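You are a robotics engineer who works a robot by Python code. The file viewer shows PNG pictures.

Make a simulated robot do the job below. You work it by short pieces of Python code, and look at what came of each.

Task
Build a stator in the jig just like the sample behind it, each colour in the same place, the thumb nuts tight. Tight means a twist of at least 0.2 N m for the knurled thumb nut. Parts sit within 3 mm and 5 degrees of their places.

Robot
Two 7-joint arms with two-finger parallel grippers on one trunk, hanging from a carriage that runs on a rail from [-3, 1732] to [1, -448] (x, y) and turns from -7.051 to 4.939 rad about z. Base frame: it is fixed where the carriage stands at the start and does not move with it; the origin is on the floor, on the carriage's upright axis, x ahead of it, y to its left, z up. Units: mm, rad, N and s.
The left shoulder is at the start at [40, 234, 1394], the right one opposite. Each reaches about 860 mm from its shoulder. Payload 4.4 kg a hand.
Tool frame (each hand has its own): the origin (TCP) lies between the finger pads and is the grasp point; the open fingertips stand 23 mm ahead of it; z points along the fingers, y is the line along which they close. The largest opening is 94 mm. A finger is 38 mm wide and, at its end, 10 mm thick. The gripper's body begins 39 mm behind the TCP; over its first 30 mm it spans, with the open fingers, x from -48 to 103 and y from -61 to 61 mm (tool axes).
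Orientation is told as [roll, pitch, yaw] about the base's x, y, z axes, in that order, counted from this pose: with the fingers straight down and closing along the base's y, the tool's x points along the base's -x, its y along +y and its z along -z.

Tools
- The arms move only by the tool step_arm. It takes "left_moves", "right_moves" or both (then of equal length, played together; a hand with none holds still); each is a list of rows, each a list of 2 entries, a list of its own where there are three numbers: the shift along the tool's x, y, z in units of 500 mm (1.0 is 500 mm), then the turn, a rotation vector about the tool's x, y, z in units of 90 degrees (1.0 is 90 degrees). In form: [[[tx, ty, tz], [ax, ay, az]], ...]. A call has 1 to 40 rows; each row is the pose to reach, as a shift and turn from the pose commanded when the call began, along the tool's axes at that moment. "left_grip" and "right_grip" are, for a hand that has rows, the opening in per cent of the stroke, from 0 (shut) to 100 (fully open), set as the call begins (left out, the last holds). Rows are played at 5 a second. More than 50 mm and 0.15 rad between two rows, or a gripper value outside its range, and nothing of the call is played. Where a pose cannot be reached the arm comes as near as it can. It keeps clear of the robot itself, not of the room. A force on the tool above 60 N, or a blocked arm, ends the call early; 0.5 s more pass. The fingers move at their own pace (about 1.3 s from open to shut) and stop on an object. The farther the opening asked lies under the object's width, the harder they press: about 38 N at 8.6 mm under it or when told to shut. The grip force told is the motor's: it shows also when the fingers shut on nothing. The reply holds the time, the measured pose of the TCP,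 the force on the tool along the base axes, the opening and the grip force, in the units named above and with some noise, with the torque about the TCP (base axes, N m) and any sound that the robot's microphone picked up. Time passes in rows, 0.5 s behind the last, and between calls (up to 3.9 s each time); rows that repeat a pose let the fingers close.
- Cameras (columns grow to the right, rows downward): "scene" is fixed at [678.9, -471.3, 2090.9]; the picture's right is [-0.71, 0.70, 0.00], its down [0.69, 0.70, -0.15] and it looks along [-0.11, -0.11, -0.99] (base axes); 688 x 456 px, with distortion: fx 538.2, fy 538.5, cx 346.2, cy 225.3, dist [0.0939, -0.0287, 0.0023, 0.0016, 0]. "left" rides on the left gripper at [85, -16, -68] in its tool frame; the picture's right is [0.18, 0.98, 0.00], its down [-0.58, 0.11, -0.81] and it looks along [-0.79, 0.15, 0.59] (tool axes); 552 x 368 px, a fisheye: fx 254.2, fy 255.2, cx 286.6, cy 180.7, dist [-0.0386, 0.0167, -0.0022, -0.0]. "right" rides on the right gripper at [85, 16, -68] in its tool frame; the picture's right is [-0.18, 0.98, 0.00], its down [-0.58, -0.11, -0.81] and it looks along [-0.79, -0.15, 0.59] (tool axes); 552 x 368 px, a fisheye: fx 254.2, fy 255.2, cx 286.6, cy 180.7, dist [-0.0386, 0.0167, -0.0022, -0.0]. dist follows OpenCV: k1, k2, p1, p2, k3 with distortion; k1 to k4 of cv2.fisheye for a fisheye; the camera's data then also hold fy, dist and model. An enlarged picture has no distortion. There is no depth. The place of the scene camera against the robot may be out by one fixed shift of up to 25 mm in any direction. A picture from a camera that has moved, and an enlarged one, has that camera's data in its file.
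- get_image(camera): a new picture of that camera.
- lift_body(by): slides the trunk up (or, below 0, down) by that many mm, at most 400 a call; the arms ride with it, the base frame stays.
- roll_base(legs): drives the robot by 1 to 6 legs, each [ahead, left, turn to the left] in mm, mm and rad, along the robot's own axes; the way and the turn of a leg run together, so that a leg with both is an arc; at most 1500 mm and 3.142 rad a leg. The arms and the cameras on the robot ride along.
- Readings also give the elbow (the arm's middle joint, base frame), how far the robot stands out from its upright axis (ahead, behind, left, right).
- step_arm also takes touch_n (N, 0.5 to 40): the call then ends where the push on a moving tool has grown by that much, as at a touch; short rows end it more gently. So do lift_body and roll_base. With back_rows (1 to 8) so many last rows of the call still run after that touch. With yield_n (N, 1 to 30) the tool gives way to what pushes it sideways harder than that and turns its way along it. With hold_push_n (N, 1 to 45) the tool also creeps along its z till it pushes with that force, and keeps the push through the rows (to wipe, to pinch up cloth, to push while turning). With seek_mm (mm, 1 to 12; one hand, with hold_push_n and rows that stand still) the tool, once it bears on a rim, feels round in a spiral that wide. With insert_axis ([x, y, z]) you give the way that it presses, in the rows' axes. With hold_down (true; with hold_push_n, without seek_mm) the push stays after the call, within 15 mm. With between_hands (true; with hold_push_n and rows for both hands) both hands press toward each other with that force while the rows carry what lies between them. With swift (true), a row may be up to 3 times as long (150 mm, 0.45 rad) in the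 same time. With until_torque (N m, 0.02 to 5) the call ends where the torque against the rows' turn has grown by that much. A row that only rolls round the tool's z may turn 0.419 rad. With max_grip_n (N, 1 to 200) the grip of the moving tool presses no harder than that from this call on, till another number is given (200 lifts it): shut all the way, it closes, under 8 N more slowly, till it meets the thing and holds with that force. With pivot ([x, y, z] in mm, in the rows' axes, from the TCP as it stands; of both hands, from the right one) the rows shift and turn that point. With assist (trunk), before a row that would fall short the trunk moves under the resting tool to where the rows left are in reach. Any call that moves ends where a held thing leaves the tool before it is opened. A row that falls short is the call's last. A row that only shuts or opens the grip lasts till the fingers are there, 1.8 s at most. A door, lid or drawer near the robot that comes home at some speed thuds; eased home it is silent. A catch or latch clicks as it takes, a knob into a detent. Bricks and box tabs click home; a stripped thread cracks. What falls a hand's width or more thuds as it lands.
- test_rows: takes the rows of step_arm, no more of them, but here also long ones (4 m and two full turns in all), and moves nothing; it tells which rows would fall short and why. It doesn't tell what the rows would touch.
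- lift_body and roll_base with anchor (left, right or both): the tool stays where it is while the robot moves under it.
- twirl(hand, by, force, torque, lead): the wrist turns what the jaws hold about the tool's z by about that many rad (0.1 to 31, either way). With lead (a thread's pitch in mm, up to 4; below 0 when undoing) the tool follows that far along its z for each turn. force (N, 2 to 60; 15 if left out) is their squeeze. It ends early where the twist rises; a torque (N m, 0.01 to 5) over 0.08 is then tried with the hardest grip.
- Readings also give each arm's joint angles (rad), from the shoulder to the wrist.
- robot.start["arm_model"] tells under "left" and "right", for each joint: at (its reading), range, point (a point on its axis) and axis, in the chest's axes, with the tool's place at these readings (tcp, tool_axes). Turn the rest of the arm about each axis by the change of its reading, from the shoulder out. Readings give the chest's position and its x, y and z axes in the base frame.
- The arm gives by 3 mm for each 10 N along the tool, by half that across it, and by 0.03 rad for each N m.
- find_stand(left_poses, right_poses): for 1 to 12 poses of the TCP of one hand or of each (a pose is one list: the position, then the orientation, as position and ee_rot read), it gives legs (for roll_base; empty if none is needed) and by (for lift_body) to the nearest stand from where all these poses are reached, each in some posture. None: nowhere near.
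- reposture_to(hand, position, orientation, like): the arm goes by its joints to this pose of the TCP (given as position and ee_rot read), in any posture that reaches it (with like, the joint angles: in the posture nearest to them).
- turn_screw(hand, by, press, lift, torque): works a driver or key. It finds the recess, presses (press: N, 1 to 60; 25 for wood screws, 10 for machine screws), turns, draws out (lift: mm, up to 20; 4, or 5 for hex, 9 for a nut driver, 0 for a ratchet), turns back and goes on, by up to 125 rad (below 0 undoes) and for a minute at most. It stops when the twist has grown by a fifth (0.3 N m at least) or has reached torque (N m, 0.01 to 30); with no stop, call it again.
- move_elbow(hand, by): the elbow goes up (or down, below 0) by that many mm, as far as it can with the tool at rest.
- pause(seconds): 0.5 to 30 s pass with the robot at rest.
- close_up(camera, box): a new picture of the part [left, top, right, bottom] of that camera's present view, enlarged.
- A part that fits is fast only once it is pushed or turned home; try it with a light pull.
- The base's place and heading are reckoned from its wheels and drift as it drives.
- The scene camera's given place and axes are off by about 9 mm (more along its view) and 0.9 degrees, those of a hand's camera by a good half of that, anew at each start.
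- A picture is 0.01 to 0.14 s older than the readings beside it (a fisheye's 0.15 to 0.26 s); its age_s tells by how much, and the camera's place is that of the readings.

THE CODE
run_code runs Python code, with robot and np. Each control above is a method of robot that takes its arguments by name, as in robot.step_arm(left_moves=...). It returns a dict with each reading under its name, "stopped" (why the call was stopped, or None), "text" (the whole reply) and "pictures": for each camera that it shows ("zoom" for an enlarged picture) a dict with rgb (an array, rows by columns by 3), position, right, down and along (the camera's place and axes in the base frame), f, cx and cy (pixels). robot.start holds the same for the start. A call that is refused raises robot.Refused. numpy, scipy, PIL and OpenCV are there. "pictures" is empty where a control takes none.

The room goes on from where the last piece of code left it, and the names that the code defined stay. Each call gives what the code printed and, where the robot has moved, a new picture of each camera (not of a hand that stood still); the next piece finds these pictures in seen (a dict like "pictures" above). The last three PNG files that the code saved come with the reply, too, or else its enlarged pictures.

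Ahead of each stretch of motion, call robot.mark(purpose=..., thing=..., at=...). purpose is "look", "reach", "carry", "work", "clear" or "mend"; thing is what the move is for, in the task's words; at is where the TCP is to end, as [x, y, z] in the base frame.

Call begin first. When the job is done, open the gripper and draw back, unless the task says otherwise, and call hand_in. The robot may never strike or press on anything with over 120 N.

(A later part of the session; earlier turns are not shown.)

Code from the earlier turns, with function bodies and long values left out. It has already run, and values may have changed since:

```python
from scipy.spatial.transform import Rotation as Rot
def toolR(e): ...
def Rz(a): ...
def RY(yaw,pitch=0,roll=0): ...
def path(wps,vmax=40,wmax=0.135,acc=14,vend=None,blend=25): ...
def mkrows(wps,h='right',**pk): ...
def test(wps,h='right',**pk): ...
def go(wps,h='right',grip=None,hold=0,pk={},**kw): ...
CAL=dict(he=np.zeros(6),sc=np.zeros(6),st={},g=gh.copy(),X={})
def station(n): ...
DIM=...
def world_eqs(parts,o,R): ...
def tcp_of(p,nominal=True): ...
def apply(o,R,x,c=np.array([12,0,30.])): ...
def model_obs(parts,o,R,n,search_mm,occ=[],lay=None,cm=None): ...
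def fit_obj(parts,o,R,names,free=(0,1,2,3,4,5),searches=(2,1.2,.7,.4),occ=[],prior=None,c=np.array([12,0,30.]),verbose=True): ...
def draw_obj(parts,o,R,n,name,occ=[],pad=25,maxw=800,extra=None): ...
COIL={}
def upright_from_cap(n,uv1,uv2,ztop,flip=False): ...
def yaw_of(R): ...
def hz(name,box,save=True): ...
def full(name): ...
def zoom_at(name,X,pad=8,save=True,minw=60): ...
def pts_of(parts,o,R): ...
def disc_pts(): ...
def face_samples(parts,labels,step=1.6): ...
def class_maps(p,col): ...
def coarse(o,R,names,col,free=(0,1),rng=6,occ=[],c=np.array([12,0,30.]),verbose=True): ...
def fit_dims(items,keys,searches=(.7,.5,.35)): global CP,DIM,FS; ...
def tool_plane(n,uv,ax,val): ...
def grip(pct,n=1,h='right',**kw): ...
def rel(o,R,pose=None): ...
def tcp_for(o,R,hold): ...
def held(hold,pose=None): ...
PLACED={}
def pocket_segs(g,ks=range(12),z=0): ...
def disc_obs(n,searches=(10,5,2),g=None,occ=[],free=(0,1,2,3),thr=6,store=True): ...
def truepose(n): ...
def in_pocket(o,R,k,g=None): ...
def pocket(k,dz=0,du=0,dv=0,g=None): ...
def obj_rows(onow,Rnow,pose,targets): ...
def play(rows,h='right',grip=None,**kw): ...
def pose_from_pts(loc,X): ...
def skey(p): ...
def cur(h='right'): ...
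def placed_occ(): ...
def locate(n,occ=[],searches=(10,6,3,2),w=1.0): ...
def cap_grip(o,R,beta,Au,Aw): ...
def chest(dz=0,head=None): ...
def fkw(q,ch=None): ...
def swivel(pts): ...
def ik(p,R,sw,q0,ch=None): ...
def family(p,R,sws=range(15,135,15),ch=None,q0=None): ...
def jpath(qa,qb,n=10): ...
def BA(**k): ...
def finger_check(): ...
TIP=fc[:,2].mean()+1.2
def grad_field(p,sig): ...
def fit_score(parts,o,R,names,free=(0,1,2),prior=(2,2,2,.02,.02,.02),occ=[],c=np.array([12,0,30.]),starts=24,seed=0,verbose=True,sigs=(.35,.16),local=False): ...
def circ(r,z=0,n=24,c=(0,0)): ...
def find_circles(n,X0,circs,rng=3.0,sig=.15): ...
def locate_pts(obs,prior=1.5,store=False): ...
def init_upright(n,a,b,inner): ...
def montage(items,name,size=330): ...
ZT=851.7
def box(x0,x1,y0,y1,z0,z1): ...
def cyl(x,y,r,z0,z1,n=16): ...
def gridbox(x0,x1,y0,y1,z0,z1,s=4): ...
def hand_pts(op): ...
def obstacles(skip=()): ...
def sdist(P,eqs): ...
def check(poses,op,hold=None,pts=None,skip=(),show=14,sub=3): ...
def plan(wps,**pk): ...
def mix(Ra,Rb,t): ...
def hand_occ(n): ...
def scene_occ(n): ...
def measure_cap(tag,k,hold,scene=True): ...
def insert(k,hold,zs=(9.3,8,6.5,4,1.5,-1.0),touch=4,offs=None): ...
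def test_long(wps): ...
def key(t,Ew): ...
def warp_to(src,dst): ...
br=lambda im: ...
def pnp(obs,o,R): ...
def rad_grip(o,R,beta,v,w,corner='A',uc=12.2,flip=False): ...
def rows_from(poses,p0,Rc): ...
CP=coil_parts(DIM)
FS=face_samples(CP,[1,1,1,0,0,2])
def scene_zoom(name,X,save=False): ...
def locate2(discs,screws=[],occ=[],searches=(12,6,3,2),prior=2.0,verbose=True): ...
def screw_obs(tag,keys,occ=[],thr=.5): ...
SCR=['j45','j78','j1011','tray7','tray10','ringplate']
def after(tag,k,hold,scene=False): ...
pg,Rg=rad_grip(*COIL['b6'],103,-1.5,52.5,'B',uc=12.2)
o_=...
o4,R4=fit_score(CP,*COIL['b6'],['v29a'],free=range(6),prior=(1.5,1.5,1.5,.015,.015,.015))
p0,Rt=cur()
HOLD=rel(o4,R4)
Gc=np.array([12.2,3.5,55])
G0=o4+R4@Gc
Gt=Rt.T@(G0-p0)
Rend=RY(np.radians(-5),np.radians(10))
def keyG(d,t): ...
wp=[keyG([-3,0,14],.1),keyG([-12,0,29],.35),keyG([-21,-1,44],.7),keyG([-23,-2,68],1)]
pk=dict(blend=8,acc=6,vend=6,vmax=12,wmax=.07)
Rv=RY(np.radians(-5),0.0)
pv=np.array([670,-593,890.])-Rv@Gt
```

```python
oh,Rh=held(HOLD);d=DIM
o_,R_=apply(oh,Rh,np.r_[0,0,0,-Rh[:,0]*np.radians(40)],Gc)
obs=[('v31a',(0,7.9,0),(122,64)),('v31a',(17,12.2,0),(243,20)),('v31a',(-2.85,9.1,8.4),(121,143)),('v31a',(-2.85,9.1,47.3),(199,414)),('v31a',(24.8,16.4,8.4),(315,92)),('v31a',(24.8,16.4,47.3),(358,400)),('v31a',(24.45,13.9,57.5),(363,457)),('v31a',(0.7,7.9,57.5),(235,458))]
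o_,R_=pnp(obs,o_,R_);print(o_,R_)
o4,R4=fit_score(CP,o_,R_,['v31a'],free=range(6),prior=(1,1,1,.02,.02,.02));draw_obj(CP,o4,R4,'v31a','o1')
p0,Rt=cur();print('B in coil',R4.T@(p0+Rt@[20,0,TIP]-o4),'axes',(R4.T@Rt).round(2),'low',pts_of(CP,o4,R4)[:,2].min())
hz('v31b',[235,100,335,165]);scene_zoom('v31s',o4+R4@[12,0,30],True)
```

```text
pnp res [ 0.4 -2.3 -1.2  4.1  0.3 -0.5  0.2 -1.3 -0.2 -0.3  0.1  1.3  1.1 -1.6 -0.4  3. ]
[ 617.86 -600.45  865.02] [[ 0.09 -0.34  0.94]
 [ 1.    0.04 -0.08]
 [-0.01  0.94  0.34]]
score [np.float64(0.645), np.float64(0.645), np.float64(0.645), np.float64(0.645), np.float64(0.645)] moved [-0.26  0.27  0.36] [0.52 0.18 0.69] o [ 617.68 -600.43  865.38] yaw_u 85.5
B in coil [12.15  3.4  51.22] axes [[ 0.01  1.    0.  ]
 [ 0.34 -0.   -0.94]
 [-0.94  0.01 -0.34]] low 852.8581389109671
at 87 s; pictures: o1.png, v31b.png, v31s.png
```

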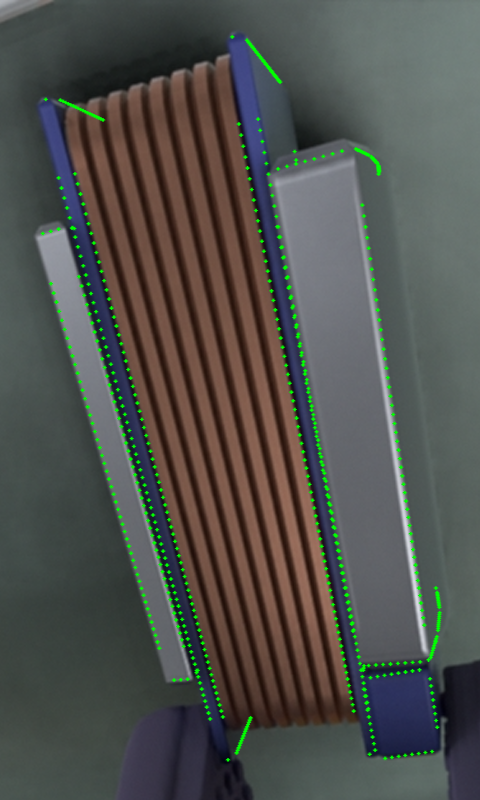

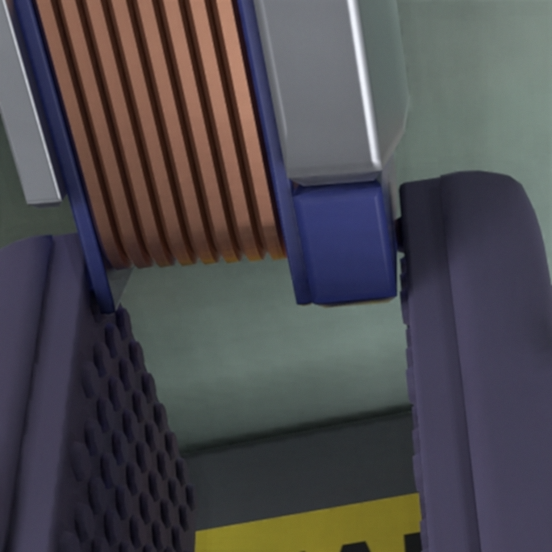

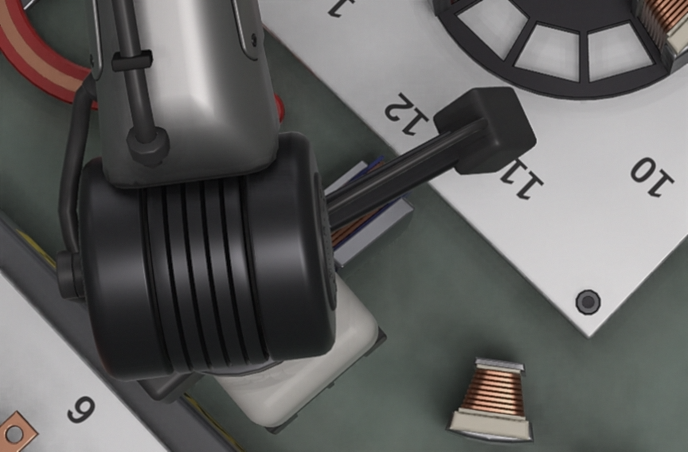

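```python
CAL['st'][station('v31a')]=np.r_[0,0,ZT-pts_of(CP,o4,R4)[:,2].min(),0,0,0];o4=o4+CAL['st'][station('v31a')][:3]
HOLD=rel(o4,R4);p0,Rt=cur()
Cc=np.array([17,-12.2,0.]);Gc=np.array([12.2,6,55.]);yawu=np.radians(80)
def coil_at(inc,C):
    R=Rz(yawu)@Rot.from_rotvec([np.radians(90-inc),0,0]).as_matrix();return np.array(C,float)-R@Cc,R
Cw=np.array([668,-592,ZT]);print(coil_at(20,Cw)[1],R4)
k1=tcp_for(*coil_at(52,Cw+[0,0,.5]),HOLD);km=tcp_for(*coil_at(38,(Cw+o4+R4@Cc)/2+[0,0,7]),HOLD);print(k1[0],yaw_of(k1[1]))
wp=[km,k1];pk=dict(blend=10,acc=7,vend=4,wmax=.11)
check(plan(wp,**pk)[1:],24,HOLD);t=test(wp,**pk)
o_,R_=coil_at(52,Cw);G1=o_+R_@Gc
arc=[]
for inc in(57,63,69,75,81,86,90):
    o_,R_=coil_at(inc,Cw);arc.append((k1[0]+(o_+R_@Gc-G1),k1[1]))
check([k1]+arc,24);print(np.array([a[0] for a in arc]))
```

```text
[[ 0.17 -0.34  0.93]
 [ 0.98  0.06 -0.16]
 [ 0.    0.94  0.34]] [[ 0.08 -0.34  0.94]
 [ 1.    0.02 -0.07]
 [ 0.    0.94  0.34]]
[ 691.84 -601.3   930.52] [  0.33 -32.04 -10.42]
clear: {'load/table': '0.4@0.0', 'load/plate': '6.2@0.0', 'finger/stand': '10.8@8.3'} of 11
12 rows: every row is in reach
clear: {'finger/stand': '11.4@0.0'} of 7
[[ 687.08 -600.46  932.02]
 [ 681.23 -599.43  933.25]
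 [ 675.29 -598.38  933.85]
 [ 669.32 -597.33  933.81]
 [ 663.38 -596.28  933.15]
 [ 658.51 -595.42  932.11]
 [ 654.69 -594.75  930.98]]
at 87 s; pictures: scene
```

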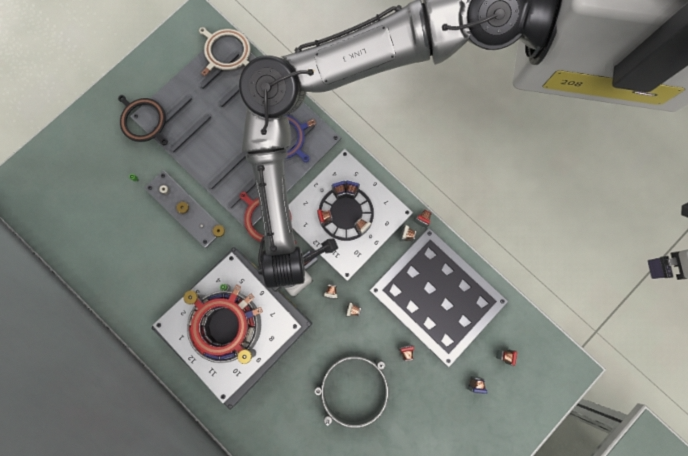

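```python
robot.mark(purpose='mend',thing='blue coil, to stand it upright',at=k1[0].tolist())
rows=[[[0,0,0],[0,0,0]]]*2+mkrows(wp,**pk);rows+=[rows[-1]]*2
play(rows,grip=0,max_grip_n=25)
oh,Rh=held(HOLD);zoom_at('v32a',pts_of(CP,oh,Rh),pad=25,save=False)
o5,R5=fit_score(CP,oh,Rh,['v32a'],free=range(6),prior=(.5,1,1,.06,.01,.01),local=True,c=Gc);draw_obj(CP,o5,R5,'v32a','o1',pad=60)
so=screw_obs('v32',SCR+['nt1']);print(R5[:,2],pts_of(CP,o5,R5)[:,2].min())
p0,Rt=cur();print('B in coil',R5.T@(p0+Rt@[20,0,TIP]-o5))
```

```text
t 89.8 stop: None | pos [693.4, -601.5, 931.4] rot [0.0, -0.555, -0.181] F [1.1, 0.5, -2.1] T [-0.01, -0.04, -0.02] open 23.9 gf 21.5 
  q [0.988, 1.286, -1.484, 1.772, 0.686, -1.08, 1.6] elbow [457.0, -841.2, 1210.8] chest [0.9, -444.1, 1282.2]
   ["right joints allow a turn about the tool's z of: [1.396, -4.887]"]
score [np.float64(0.648), np.float64(0.648), np.float64(0.648), np.float64(0.648), np.float64(0.648)] moved [-0.37  0.1  -0.11] [-0.24 -1.63 -0.01] o [ 656.41 -608.67  859.8 ] yaw_u 79.7
[ 0.59 -0.1   0.8 ] 852.4785465385183
B in coil [12.11  3.28 51.47]
at 90 s; pictures: scene, right, o1.png
```

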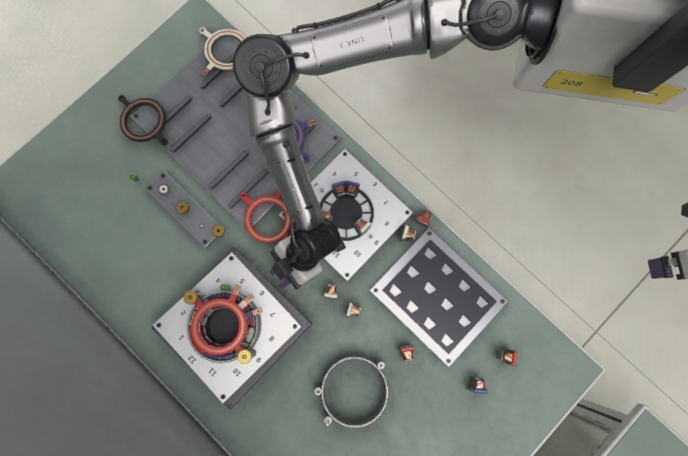

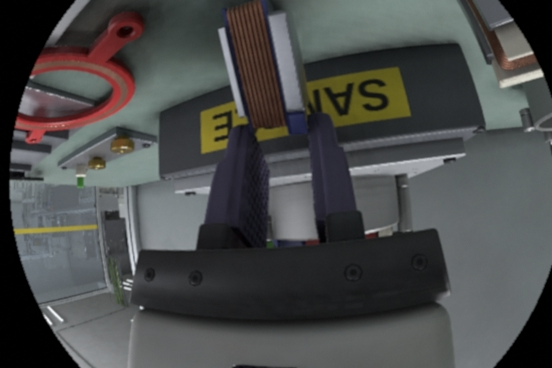

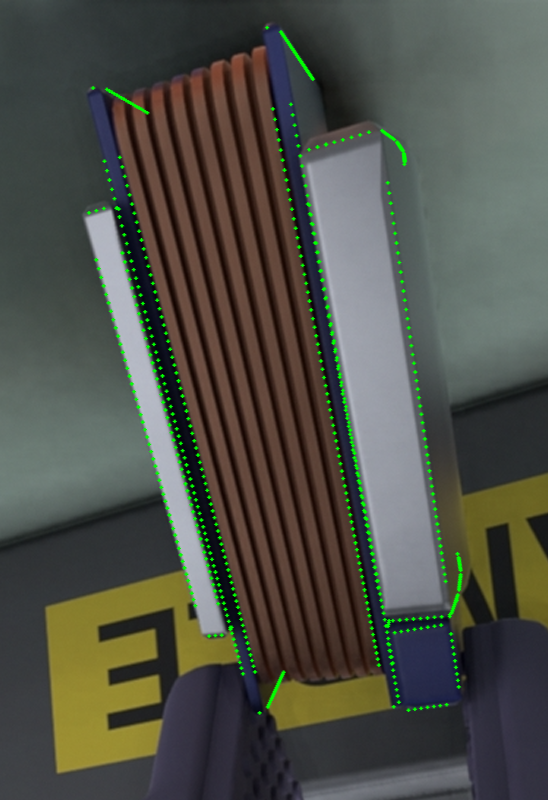

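```python
Cn=o5+R5@Cc;G1=o5+R5@Gc;ua=R5[:,0];inc0=np.degrees(np.arcsin(R5[2,2]));arc=[(p0+[0,0,-1.7],Rt)]
incs=np.r_[inc0+2,np.linspace(inc0+6,86,7),89,90.5]
for i,inc in enumerate(incs):
    dR=Rot.from_rotvec(-ua*np.radians(inc-inc0)).as_matrix();arc.append((p0+(Cn+dR@(G1-Cn)-G1)+[0,0,-1.8-1.0*i/len(incs)],Rt))
print((dR@R5)[:,2],arc[-1][0]-p0)
rows=rows_from(arc,p0,Rt);rows+=[rows[-1]]*2
play(rows,grip=0,max_grip_n=8)
oe,Re=apply(*held(rel(o5,R5)),np.r_[0,0,0,-ua*np.radians(90-inc0)],Gc)
zoom_at('v33a',pts_of(CP,oe,Re),pad=30)
o6,R6=fit_score(CP,oe,Re,['v33a'],free=range(6),prior=(.5,2,2,.08,.01,.01),local=True,c=Gc);draw_obj(CP,o6,R6,'v33a','o1',pad=60)
p0,Rt=cur();print(R6[:,2],o6,'B in coil',R6.T@(p0+Rt@[20,0,TIP]-o6))
```

```text
[-0.01  0.    1.  ] [-36.19   6.58  -2.89]
t 92.5 stop: None | pos [659.3, -597.1, 930.6] rot [0.0, -0.564, -0.186] F [2.5, -1.2, 4.8] T [-0.02, -0.06, -0.01] open 24.2 gf 8.6 
  q [0.951, 1.311, -1.485, 1.892, 0.616, -1.138, 1.702] elbow [455.8, -848.4, 1209.6] chest [0.8, -444.1, 1284.1]
   ["right joints allow a turn about the tool's z of: [1.396, -4.887]"]
score [np.float64(0.363), np.float64(0.359), np.float64(0.355), np.float64(0.349), np.float64(0.347)] moved [-1.43 -1.23 -0.42] [ 1.29 10.97  0.29] o [ 677.84 -614.74  852.16] yaw_u 80.1
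[ 0.19 -0.02  0.98] [ 677.84 -614.74  852.16] B in coil [14.74 37.09 43.74]
at 93 s; pictures: scene, right, v33a.png, o1.png
```

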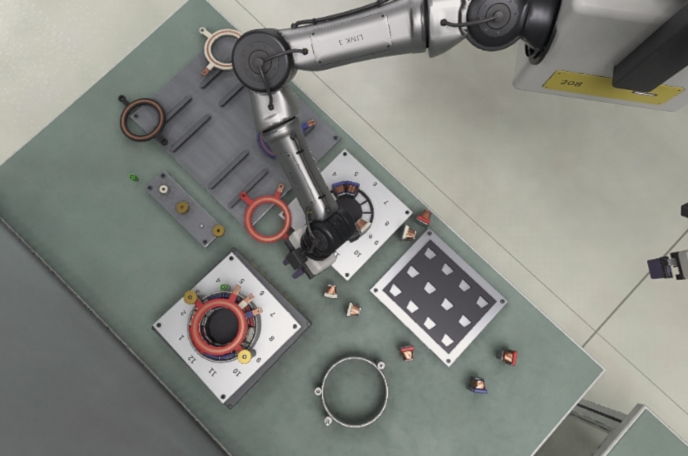

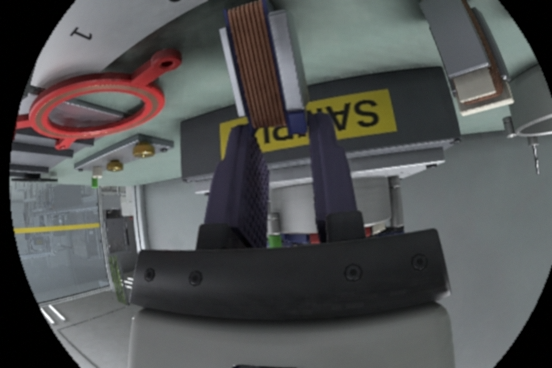

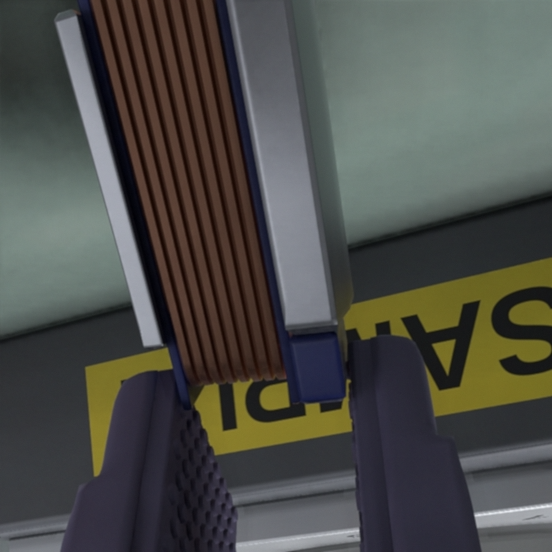

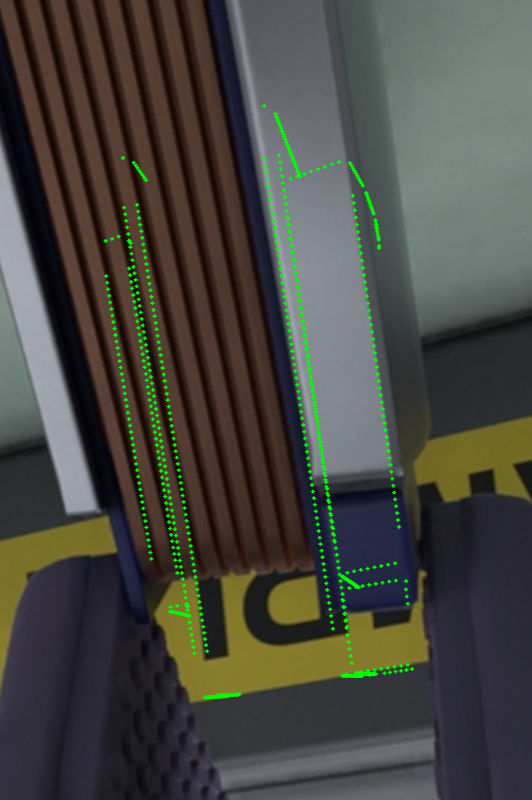

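```python
H5=rel(o5,R5,truepose('v32a'));oh,Rh=held(H5);zoom_at('v33b',pts_of(CP,oh,Rh),pad=25,save=False)
o6,R6=fit_score(CP,oh,Rh,['v33b'],free=range(6),prior=(.5,1,1,.06,.01,.01),local=True,c=Gc)
p0,Rt=cur();print(R6[:,2],'low',pts_of(CP,o6,R6)[:,2].min(),'B in coil',R6.T@(p0+Rt@[20,0,TIP]-o6))
# the foot is on the table and the arm is sprung by about 1.5 mm
dz=ZT-pts_of(CP,o6,R6)[:,2].min();CAL['st'][station('v33b')]=np.r_[0,0,dz,0,0,0];o6=o6+[0,0,dz];HOLD=rel(o6,R6);p0,Rt=cur()
Cw=np.array([706,-592,ZT]);k1=tcp_for(*coil_at(67,Cw+[0,0,1.2]),HOLD);km=tcp_for(*coil_at(61,np.r_[675,-592,ZT+7]),HOLD);print(k1[0],yaw_of(k1[1]))
wp=[(p0+[1,0,5],Rt),km,k1];pk=dict(blend=6,acc=8,vend=4,wmax=.11)
check(plan(wp,**pk)[1:],24,HOLD);t=test(wp,**pk);check([k1,(k1[0]+[-35,6,-4],k1[1])],24)
```

```text
score [np.float64(0.629), np.float64(0.629), np.float64(0.629), np.float64(0.629), np.float64(0.629)] moved [-0.82  0.31  0.07] [-0.64 -2.94  0.27] o [ 625.22 -602.06  857.16] yaw_u 79.8
[ 0.54 -0.09  0.84] low 850.4275945887247 B in coil [11.96  2.71 51.74]
[ 712.14 -598.41  935.29] [  0.54 -42.38 -10.8 ]
clear: {'load/stand': '0.0@6.0', 'load/table': '1.2@6.0', 'finger/sampleplate': '4.7@6.0', 'finger/stand': '5.9@6.0', 'load/sampleplate': '10.0@6.0', 'load/plate': '11.4@0.0'} of 6
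7 rows: every row is in reach
clear: {'finger/sampleplate': '4.7@0.0', 'finger/stand': '5.9@0.0'} of 1
at 93 s; pictures: scene, 502_zoom.png
```

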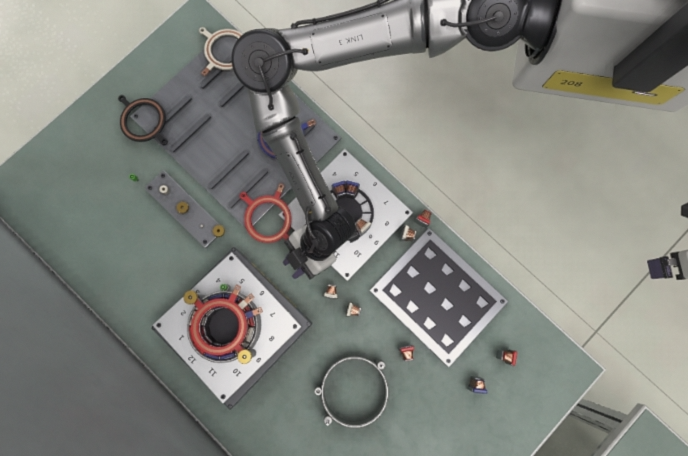

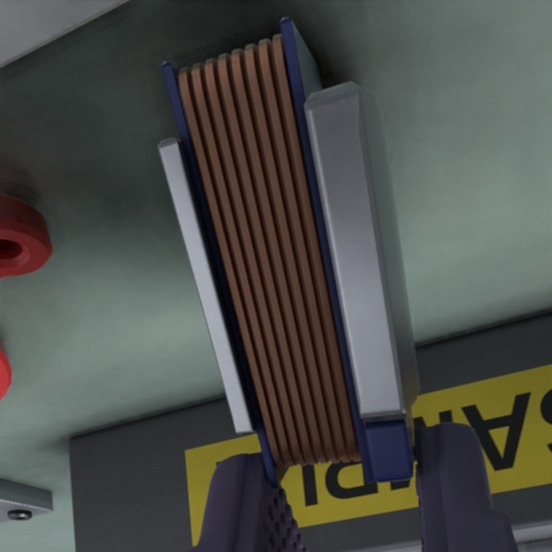

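```python
Cw=np.array([692,-592,ZT]);k1=tcp_for(*coil_at(67,Cw+[0,0,1.2]),HOLD);km=tcp_for(*coil_at(61,np.r_[665,-592,ZT+8]),HOLD)
wp=[(p0+[1,0,6],Rt),km,k1]
check(plan(wp,**pk)[1:],24,HOLD);check([k1,(k1[0]+[-33,6,-4],k1[1])],24)
rows=[[[0,0,0],[0,0,0]]]+mkrows(wp,**pk);rows+=[rows[-1]]*2
robot.mark(purpose='mend',thing='blue coil, to stand it upright',at=k1[0].tolist())
r=play(rows,grip=0,max_grip_n=25)
oh,Rh=held(HOLD);zoom_at('v34a',pts_of(CP,oh,Rh),pad=25,save=False)
o5,R5=fit_score(CP,oh,Rh,['v34a'],free=range(6),prior=(.5,1,1,.06,.01,.01),local=True,c=Gc);print(R5[:,2],pts_of(CP,o5,R5)[:,2].min())
```

```text
clear: {'load/table': '1.2@6.0', 'load/plate': '10.1@0.0', 'finger/sampleplate': '11.9@6.0', 'finger/stand': '12.7@6.0'} of 6
clear: {'finger/sampleplate': '11.9@0.0', 'finger/stand': '12.7@0.0'} of 1
t 94.6 stop: None | pos [696.5, -597.9, 931.7] rot [0.003, -0.73, -0.179] F [-1.2, -1.6, 1.2] T [-0.05, 0.14, 0.03] open 24.0 gf 21.8 
  q [0.934, 1.274, -1.475, 1.812, 0.435, -1.117, 1.754] elbow [460.1, -841.2, 1204.2] chest [1.5, -445.5, 1283.3]
   ["right joints allow a turn about the tool's z of: [1.396, -5.061]"]
score [np.float64(0.645), np.float64(0.645), np.float64(0.645), np.float64(0.645), np.float64(0.645)] moved [-0.13  0.09  0.28] [ 0.69  3.78 -0.25] o [ 671.23 -606.5   855.96] yaw_u 79.9
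[ 0.45 -0.08  0.89] 850.2789277996501
at 95 s; pictures: scene, right, 515_zoom.png
```

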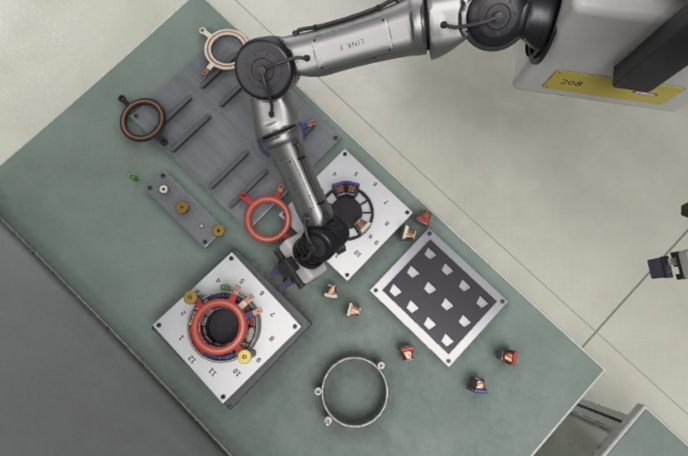

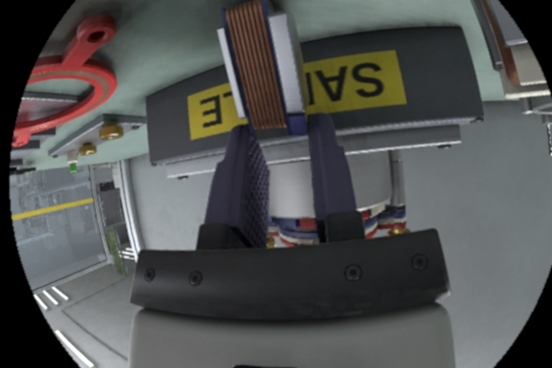

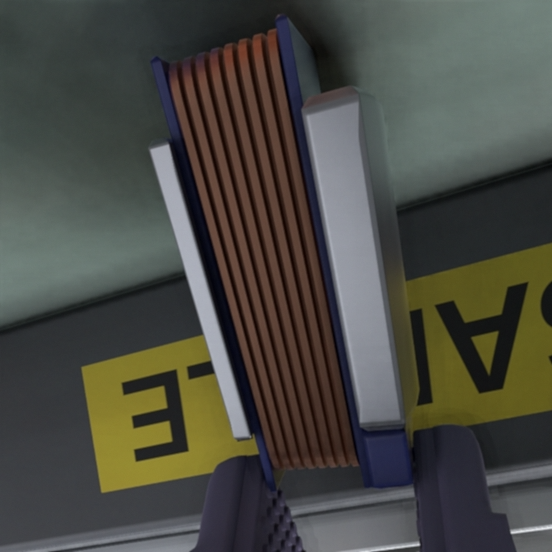

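```python
p0,Rt=cur();H5=rel(o5,R5);Cn=o5+R5@Cc;G1=o5+R5@Gc;ua=R5[:,0];inc0=np.degrees(np.arcsin(R5[2,2]));arc=[(p0+[0,0,-.4],Rt)]*2
incs=np.r_[inc0+1.5,np.linspace(inc0+4,90,8)];dirn=np.cross(ua,[0,0,1]);dirn*=-np.sign(dirn[0])
for i,inc in enumerate(incs):
    dR=Rot.from_rotvec(-ua*np.radians(inc-inc0)).as_matrix();arc.append((p0+(Cn+dR@(G1-Cn)-G1)+[0,0,-.6-.8*i/len(incs)],Rt))
last=arc[-1][0];arc+=[(last+dirn*s,Rt) for s in(3,5.5,7)]
print(arc[-1][0]-p0);rows=rows_from(arc,p0,Rt);rows+=[rows[-1]]*2
play(rows,grip=0,max_grip_n=5)
hz('v35a',[205,5,355,165])
```

```text
[-33.75   5.99  -3.53]
t 97.9 stop: None | pos [663.7, -593.6, 928.1] rot [0.0, -0.736, -0.177] F [1.0, -1.0, 2.2] T [-0.08, -0.01, -0.01] open 24.5 gf 5.1 
  q [0.897, 1.288, -1.477, 1.913, 0.38, -1.187, 1.827] elbow [452.6, -844.3, 1202.4] chest [1.8, -445.5, 1283.3]
   ["right joints allow a turn about the tool's z of: [1.222, -5.236]"]
at 98 s; pictures: scene, right, v35a.png
```

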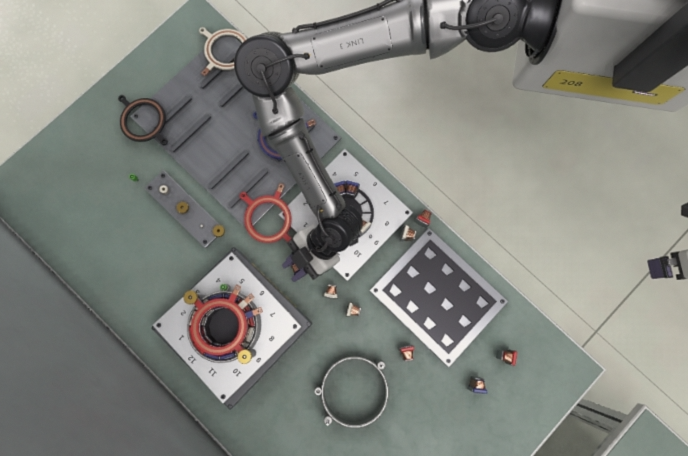

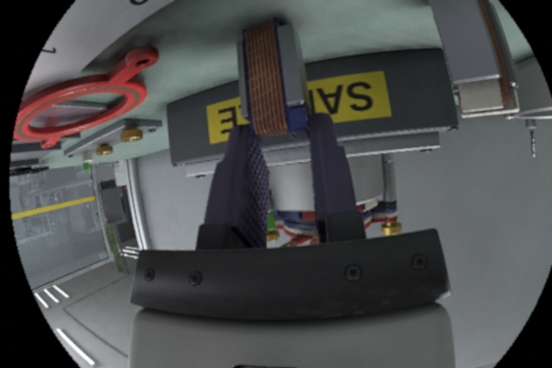

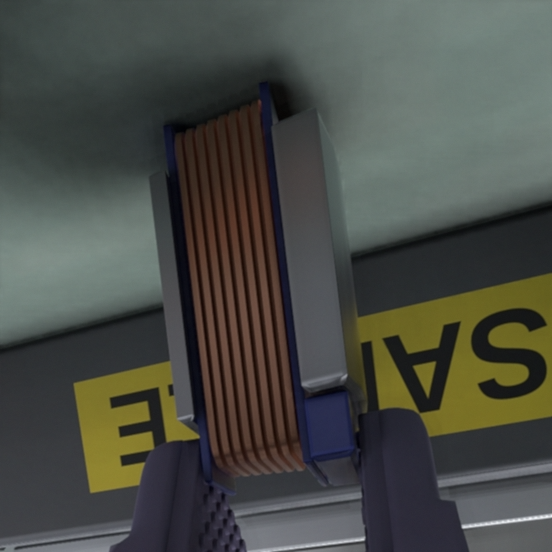

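```python
oe,Re=apply(*held(H5),np.r_[0,0,0,-ua*np.radians(90-inc0)],Gc);scene_zoom('v35s',oe+Re@[12,0,40])
o6,R6=fit_score(CP,oe,Re,['v35a'],free=range(6),prior=(.5,2,2,.06,.01,.01),local=True,c=Gc);draw_obj(CP,o6,R6,'v35a','o1',pad=40);draw_obj(CP,o6,R6,'v35s','o2',pad=40,maxw=500)
p0,Rt=cur();print(R6[:,2],o6,'B in coil',R6.T@(p0+Rt@[20,0,TIP]-o6));HOLD=rel(o6,R6)
pA,RA=tcp_for(*pocket(11,dz=16),HOLD);print(pA,yaw_of(RA))
wp=[(p0+[0,0,28],Rt),(p0+[-25,0,62],mix(Rt,RA,.2)),(pA+[18,10,45],RA),(pA+[0,0,15],RA),(pA,RA)];pk=dict(blend=14,acc=9,vend=5,vmax=32)
check(plan(wp,**pk)[1:],24,HOLD);t=test(wp,**pk);check([tcp_for(*pocket(11),HOLD)]*2,36)
```

```text
score [np.float64(0.589), np.float64(0.589), np.float64(0.589), np.float64(0.589), np.float64(0.589)] moved [-0.1   0.06  2.02] [-0.45 -4.41 -0.23] o [ 668.19 -605.89  852.91] yaw_u 79.6
[-0.08  0.02  1.  ] [ 668.19 -605.89  852.91] B in coil [11.84  4.55 48.27]
[ 543.59 -580.54  956.11] [  0.06 -37.48 -59.89]
clear: {'load/disc': '8.0@12.0', 'load/table': '8.9@0.0', 'body/P9': '14.0@0.0'} of 12
13 rows: every row is in reach
clear: {'finger/P1': '8.8@0.0', 'finger/P9': '8.9@0.0'} of 1
at 98 s; pictures: scene, o1.png, o2.png
```

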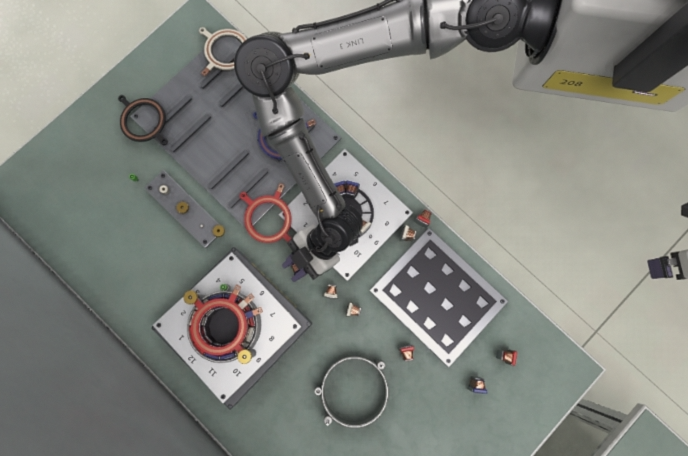

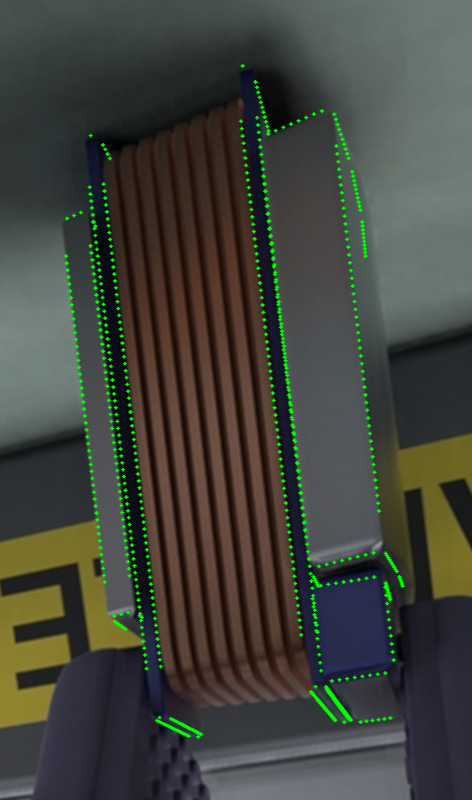

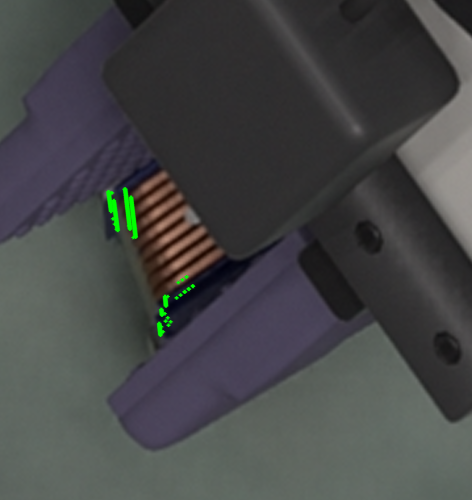

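```python
robot.mark(purpose='carry',thing='blue coil to pocket 11',at=pA.tolist())
rows=[[[0,0,0],[0,0,0]]]*2+mkrows(wp,**pk);rows+=[rows[-1]]*2
play(rows,grip=0,max_grip_n=200)
def hover_measure(tag,k,hold,prior=(.4,1.5,1,.04,.01,.01),c=np.array([12,3,53.]),scene=True):
    oh,Rh=held(hold);zoom_at(tag+'a',np.vstack([pts_of(CP,oh,Rh),pts_of(CP,*pocket(k))]),pad=10,save=False);zoom_at(tag+'c',disc_pts(),save=False)
    so=screw_obs(tag,SCR,occ=world_eqs(CP,oh,Rh));locate2([tag+'a',tag+'c'],so,occ=world_eqs(CP,oh,Rh));oh,Rh=held(hold);in_pocket(oh,Rh,k)
    o4,R4=fit_score(CP,oh,Rh,[tag+'a'],free=range(6),prior=prior,local=True,c=c,occ=placed_occ());in_pocket(o4,R4,k);out=[(oh,Rh),(o4,R4)];it=[(CP,o4,R4,tag+'a')]
    if scene:
        scene_zoom(tag+'s',oh+Rh@[15,0,40]);it.append((CP,o4,R4,tag+'s'))
    montage(it,'o1',size=600) if False else [draw_obj(*a,'o%d'%(i+1),pad=50,maxw=700,occ=placed_occ()) for i,a in enumerate(it)]
    return out
m=hover_measure('v36',11,HOLD)
```

```text
t 101.4 stop: None | pos [543.9, -581.1, 953.1] rot [0.004, -0.649, -1.045] F [0.6, 0.1, -2.9] T [0.02, -0.01, 0.01] open 23.8 gf 35.8 
  q [0.892, 1.164, -1.398, 2.114, 0.784, -1.89, 2.616] elbow [469.3, -809.6, 1177.0] chest [1.4, -445.2, 1282.8]
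   ["right joints allow a turn about the tool's z of: [0.524, -5.934]"]
station [ 1.13 -0.37 -0.2  -0.11  0.12 -0.13] +- [0.11 0.15 0.12] n [4, 34] 0 med 0.07
vs pocket 11 du,dv,dz [-0.62  0.01 13.26] deg [ 0.24 -0.17  0.1 ]
score [np.float64(0.612), np.float64(0.612), np.float64(0.612), np.float64(0.612), np.float64(0.612)] moved [0.01 0.06 0.25] [ 0.56  0.28 -0.28] o [ 533.23 -587.36  876.54] yaw_u 29.9
vs pocket 11 du,dv,dz [-0.56  0.7  13.48] deg [ 0.87 -0.21 -0.18]
at 101 s; pictures: scene, right, o1.png, o2.png
```

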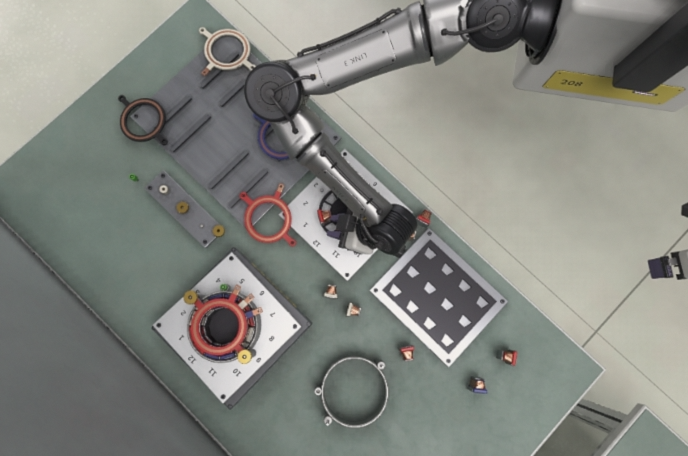

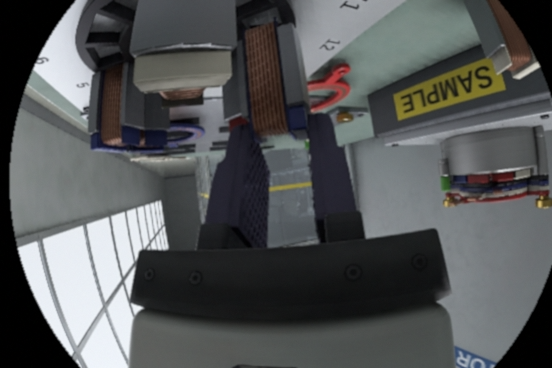

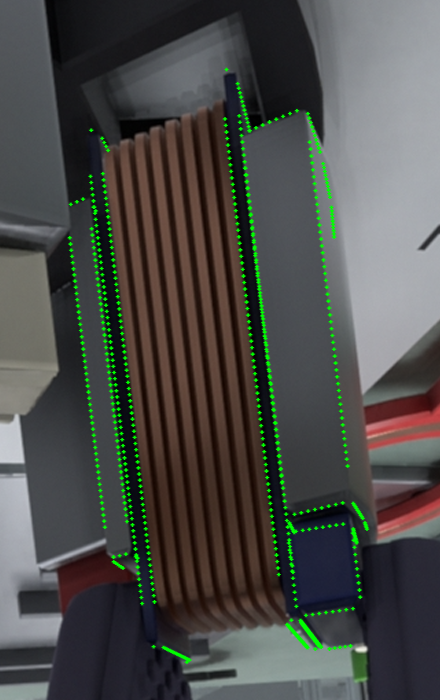

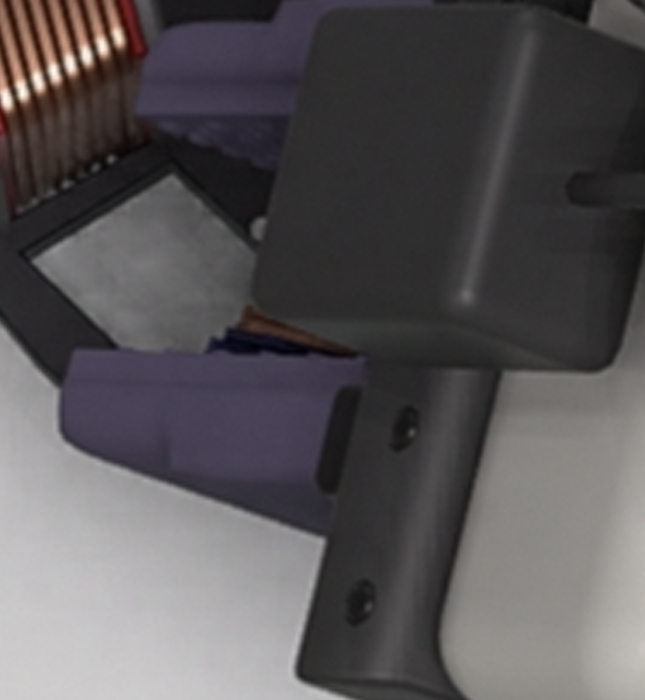

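```python
op,Rp=pocket(11);HOLD=rel(op+Rp@[-0.58,-0.1,13.4],m[0][1])
insert(11,HOLD,zs=(11,9.3,8,6.5,4,1.5,-0.3,-1.5),touch=5)
after('v37',11,HOLD)
```

```text
t 103.7 stop: stopped in row 8 (right hand): the force on the tool changed by as much as was asked; the commanded pose now lies on the row's line, as far along as the tool got | pos [543.3, -579.8, 941.8] rot [-0.003, -0.658, -1.038] F [0.5, 0.1, -1.8] T [0.04, -0.02, 0.01] open 23.8 gf 35.8 
  q [0.876, 1.145, -1.407, 2.086, 0.763, -1.883, 2.618] elbow [471.3, -804.6, 1169.3] chest [1.7, -443.8, 1282.2]
   ["right joints allow a turn about the tool's z of: [0.524, -5.934]", "stopped in row 8 (right hand): the force on the tool changed by as much as was asked; the commanded pose now lies on the row's line, as far along as the tool got"]
station [-0.08 -0.47 -0.11 -0.03 -0.05 -0.12] +- [0.14 0.24 0.26] n [3, 21] 0 med 0.02
vs pocket 11 du,dv,dz [0.2  0.6  1.57] deg [-0.28  0.18  0.2 ]
at 104 s; pictures: scene, right, v37a.png
```

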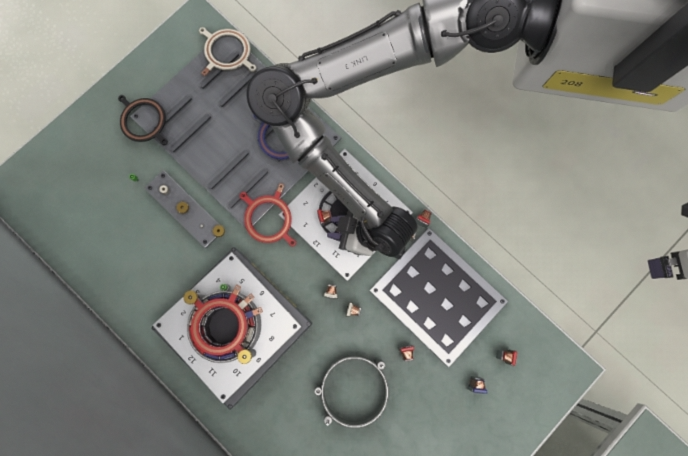

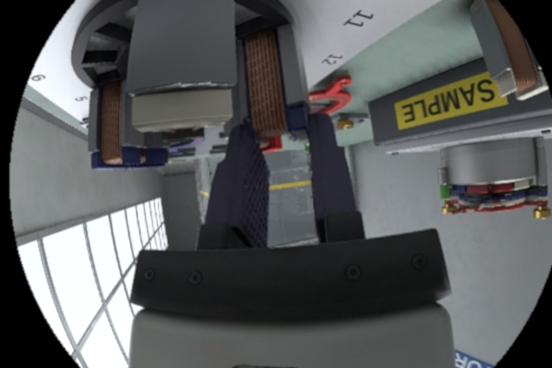

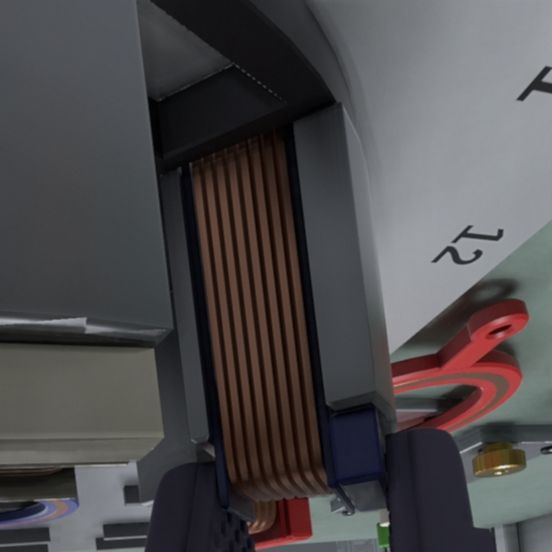

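```python
_check=check
def check(poses,op,hold=None,pts=None,skip=(),show=10,sub=3):
    O=obstacles(skip);F,B=hand_pts(op);sets={'finger':F,'body':B}
    if hold is not None: sets['load']=(np.vstack([FS[0][::3],pts_of(CP,np.zeros(3),np.eye(3))]) if pts is None else pts)@hold[1].T+hold[0]
    pp=[poses[0]]
    for (a,Ra),(b,Rb) in zip(poses[:-1],poses[1:]):
        rv=Rot.from_matrix(Rb@Ra.T).as_rotvec();pp+=[(a+(b-a)*t,Rot.from_rotvec(rv*t).as_matrix()@Ra) for t in np.arange(1,sub+1)/sub]
    out={}
    for i,(p,R) in enumerate(pp):
        for sn,S_ in sets.items():
            W=S_@R.T+p
            for k,e in O.items():
                d=sdist(W,e)
                if d<out.get((sn,k),(show,0))[0]: out[(sn,k)]=(d,i/sub)
    print('clear:',{a+'/'+b:'%.1f@%.1f'%v for (a,b),v in sorted(out.items(),key=lambda x:x[1][0])},'of',len(poses)-1)
    return min([v[0] for v in out.values()]+[show])
def corner_grip(o,R,flip,beta):
    v0={38:2.1,20:6.0}[beta]
    return rad_grip(o,R,beta,v0,48.6,'B',flip=True) if flip else rad_grip(o,R,-beta,-v0,48.6,'A')
def yawmix(Ra,Rb,t,turn=None):
    a=yaw_of(Ra);b=yaw_of(Rb);d=b-a;d[2]=(d[2]+180)%360-180 if turn is None else turn
    return toolR(np.radians(a+d*t))
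def reach_plan(pre,Rg,rise=30,zt=985,turn=None,c0=None):
    p0,Rt=c0 or cur();wp=[(p0+[0,0,rise],Rt)]
    for t in(.25,.5,.75): q=p0+(pre-p0)*t;q[2]=max(zt,p0[2]+rise);wp.append((q,yawmix(Rt,Rg,(t-.1)/.72 if t<.8 else 1,turn)))
    return wp+[(pre+[0,0,12],Rg),(pre,Rg)]
PK=dict(blend=18,acc=13,vend=6,wmax=.145,vmax=46)
JOB={}
def approach(key,k,flip,beta,turn=None,zt=985,run=True,c0=None):
    pg,Rg=corner_grip(*COIL[key],flip,beta);pre=pg+[0,0,30];H_=rel(*COIL[key],(pg,Rg));pA,RA=tcp_for(*pocket(k),H_)
    print(key,'grip',pg,yaw_of(Rg),'-> pocket',k,pA,yaw_of(RA));JOB.update(key=key,k=k,flip=flip,beta=beta)
    c0=c0 or cur();wp=reach_plan(pre,Rg,zt=zt,turn=turn,c0=c0);poses=[c0]+path([c0]+wp,**PK)
    a=check(poses[2:],42);b=check([(pre,Rg),(pg,Rg)],42,sub=6);print('at pocket',end=' ');check([(pA,RA)]*2,24)
    ok=test_long(wp+[(pg,Rg),(pg+[0,0,85],Rg),((pg+pA)/2+[0,0,80],yawmix(Rg,RA,.5)),(pA+[0,0,70],RA),(pA,RA)])
    if run and ok and min(a,b)>3:
        robot.mark(purpose='reach',thing={'w':'white','r':'red','b':'blue'}[key[0]]+' coil',at=pre.tolist())
        rows=rows_from(poses[1:],*c0);rows+=[rows[-1]]*2;play(rows,grip=45)
        tag='g'+key;zoom_at(tag,pts_of(CP,*COIL[key]),pad=20,save=False)
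        o_,R_=fit_score(CP,*COIL[key],[tag],free=(0,1,2,5),prior=(2,2,1.2,1,1,.01));draw_obj(CP,o_,R_,tag,'o1',maxw=600);JOB['seen']=(o_,R_);return True
def release(k,col,pct=38):
    robot.mark(purpose='clear',thing='coil in pocket %d'%k,at=(cur()[0]+[0,0,30]).tolist());c0=cur();grip(pct);PLACED[k]=col;return c0
c0=release(11,'b')
approach('w8',8,False,20,c0=c0)
```

```text
t 104.5 stop: None | pos [543.8, -579.7, 941.2] rot [-0.002, -0.657, -1.04] F [0.2, 0.1, -0.1] T [-0.03, 0.0, 0.04] open 35.8 gf 0.1 
  q [0.874, 1.147, -1.407, 2.084, 0.763, -1.881, 2.615] elbow [471.4, -803.7, 1169.3] chest [1.7, -443.9, 1282.3]
   ["right joints allow a turn about the tool's z of: [0.524, -5.934]"]
w8 grip [ 651.06 -501.62  925.66] [  0.    20.   -53.91] -> pocket 8 [ 472.65 -565.08  937.48] [-0.   20.   30.04]
clear: {} of 11
clear: {'finger/w8': '5.9@1.0'} of 1
at pocket clear: {'finger/P9': '2.0@0.0'} of 1
every row is in reach
t 107.6 stop: None | pos [652.1, -500.9, 954.9] rot [0.001, 0.354, -0.947] F [-0.4, -0.6, -0.7] T [0.01, 0.01, -0.01] open 42.0 gf 0.0 
  q [0.878, 1.11, -1.1, 1.522, 1.634, -1.288, 1.833] elbow [478.8, -792.5, 1173.8] chest [1.5, -445.0, 1283.4]
   ["right joints allow a turn about the tool's z of: [1.047, -4.712]"]
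score [np.float64(0.452), np.float64(0.452), np.float64(0.452), np.float64(0.452), np.float64(0.452)] moved [-0.07 -0.81  0.95] [0.   0.   0.01] o [ 643.35 -512.66  852.19] yaw_u 36.1
at 108 s; pictures: scene, right, o1.png
```

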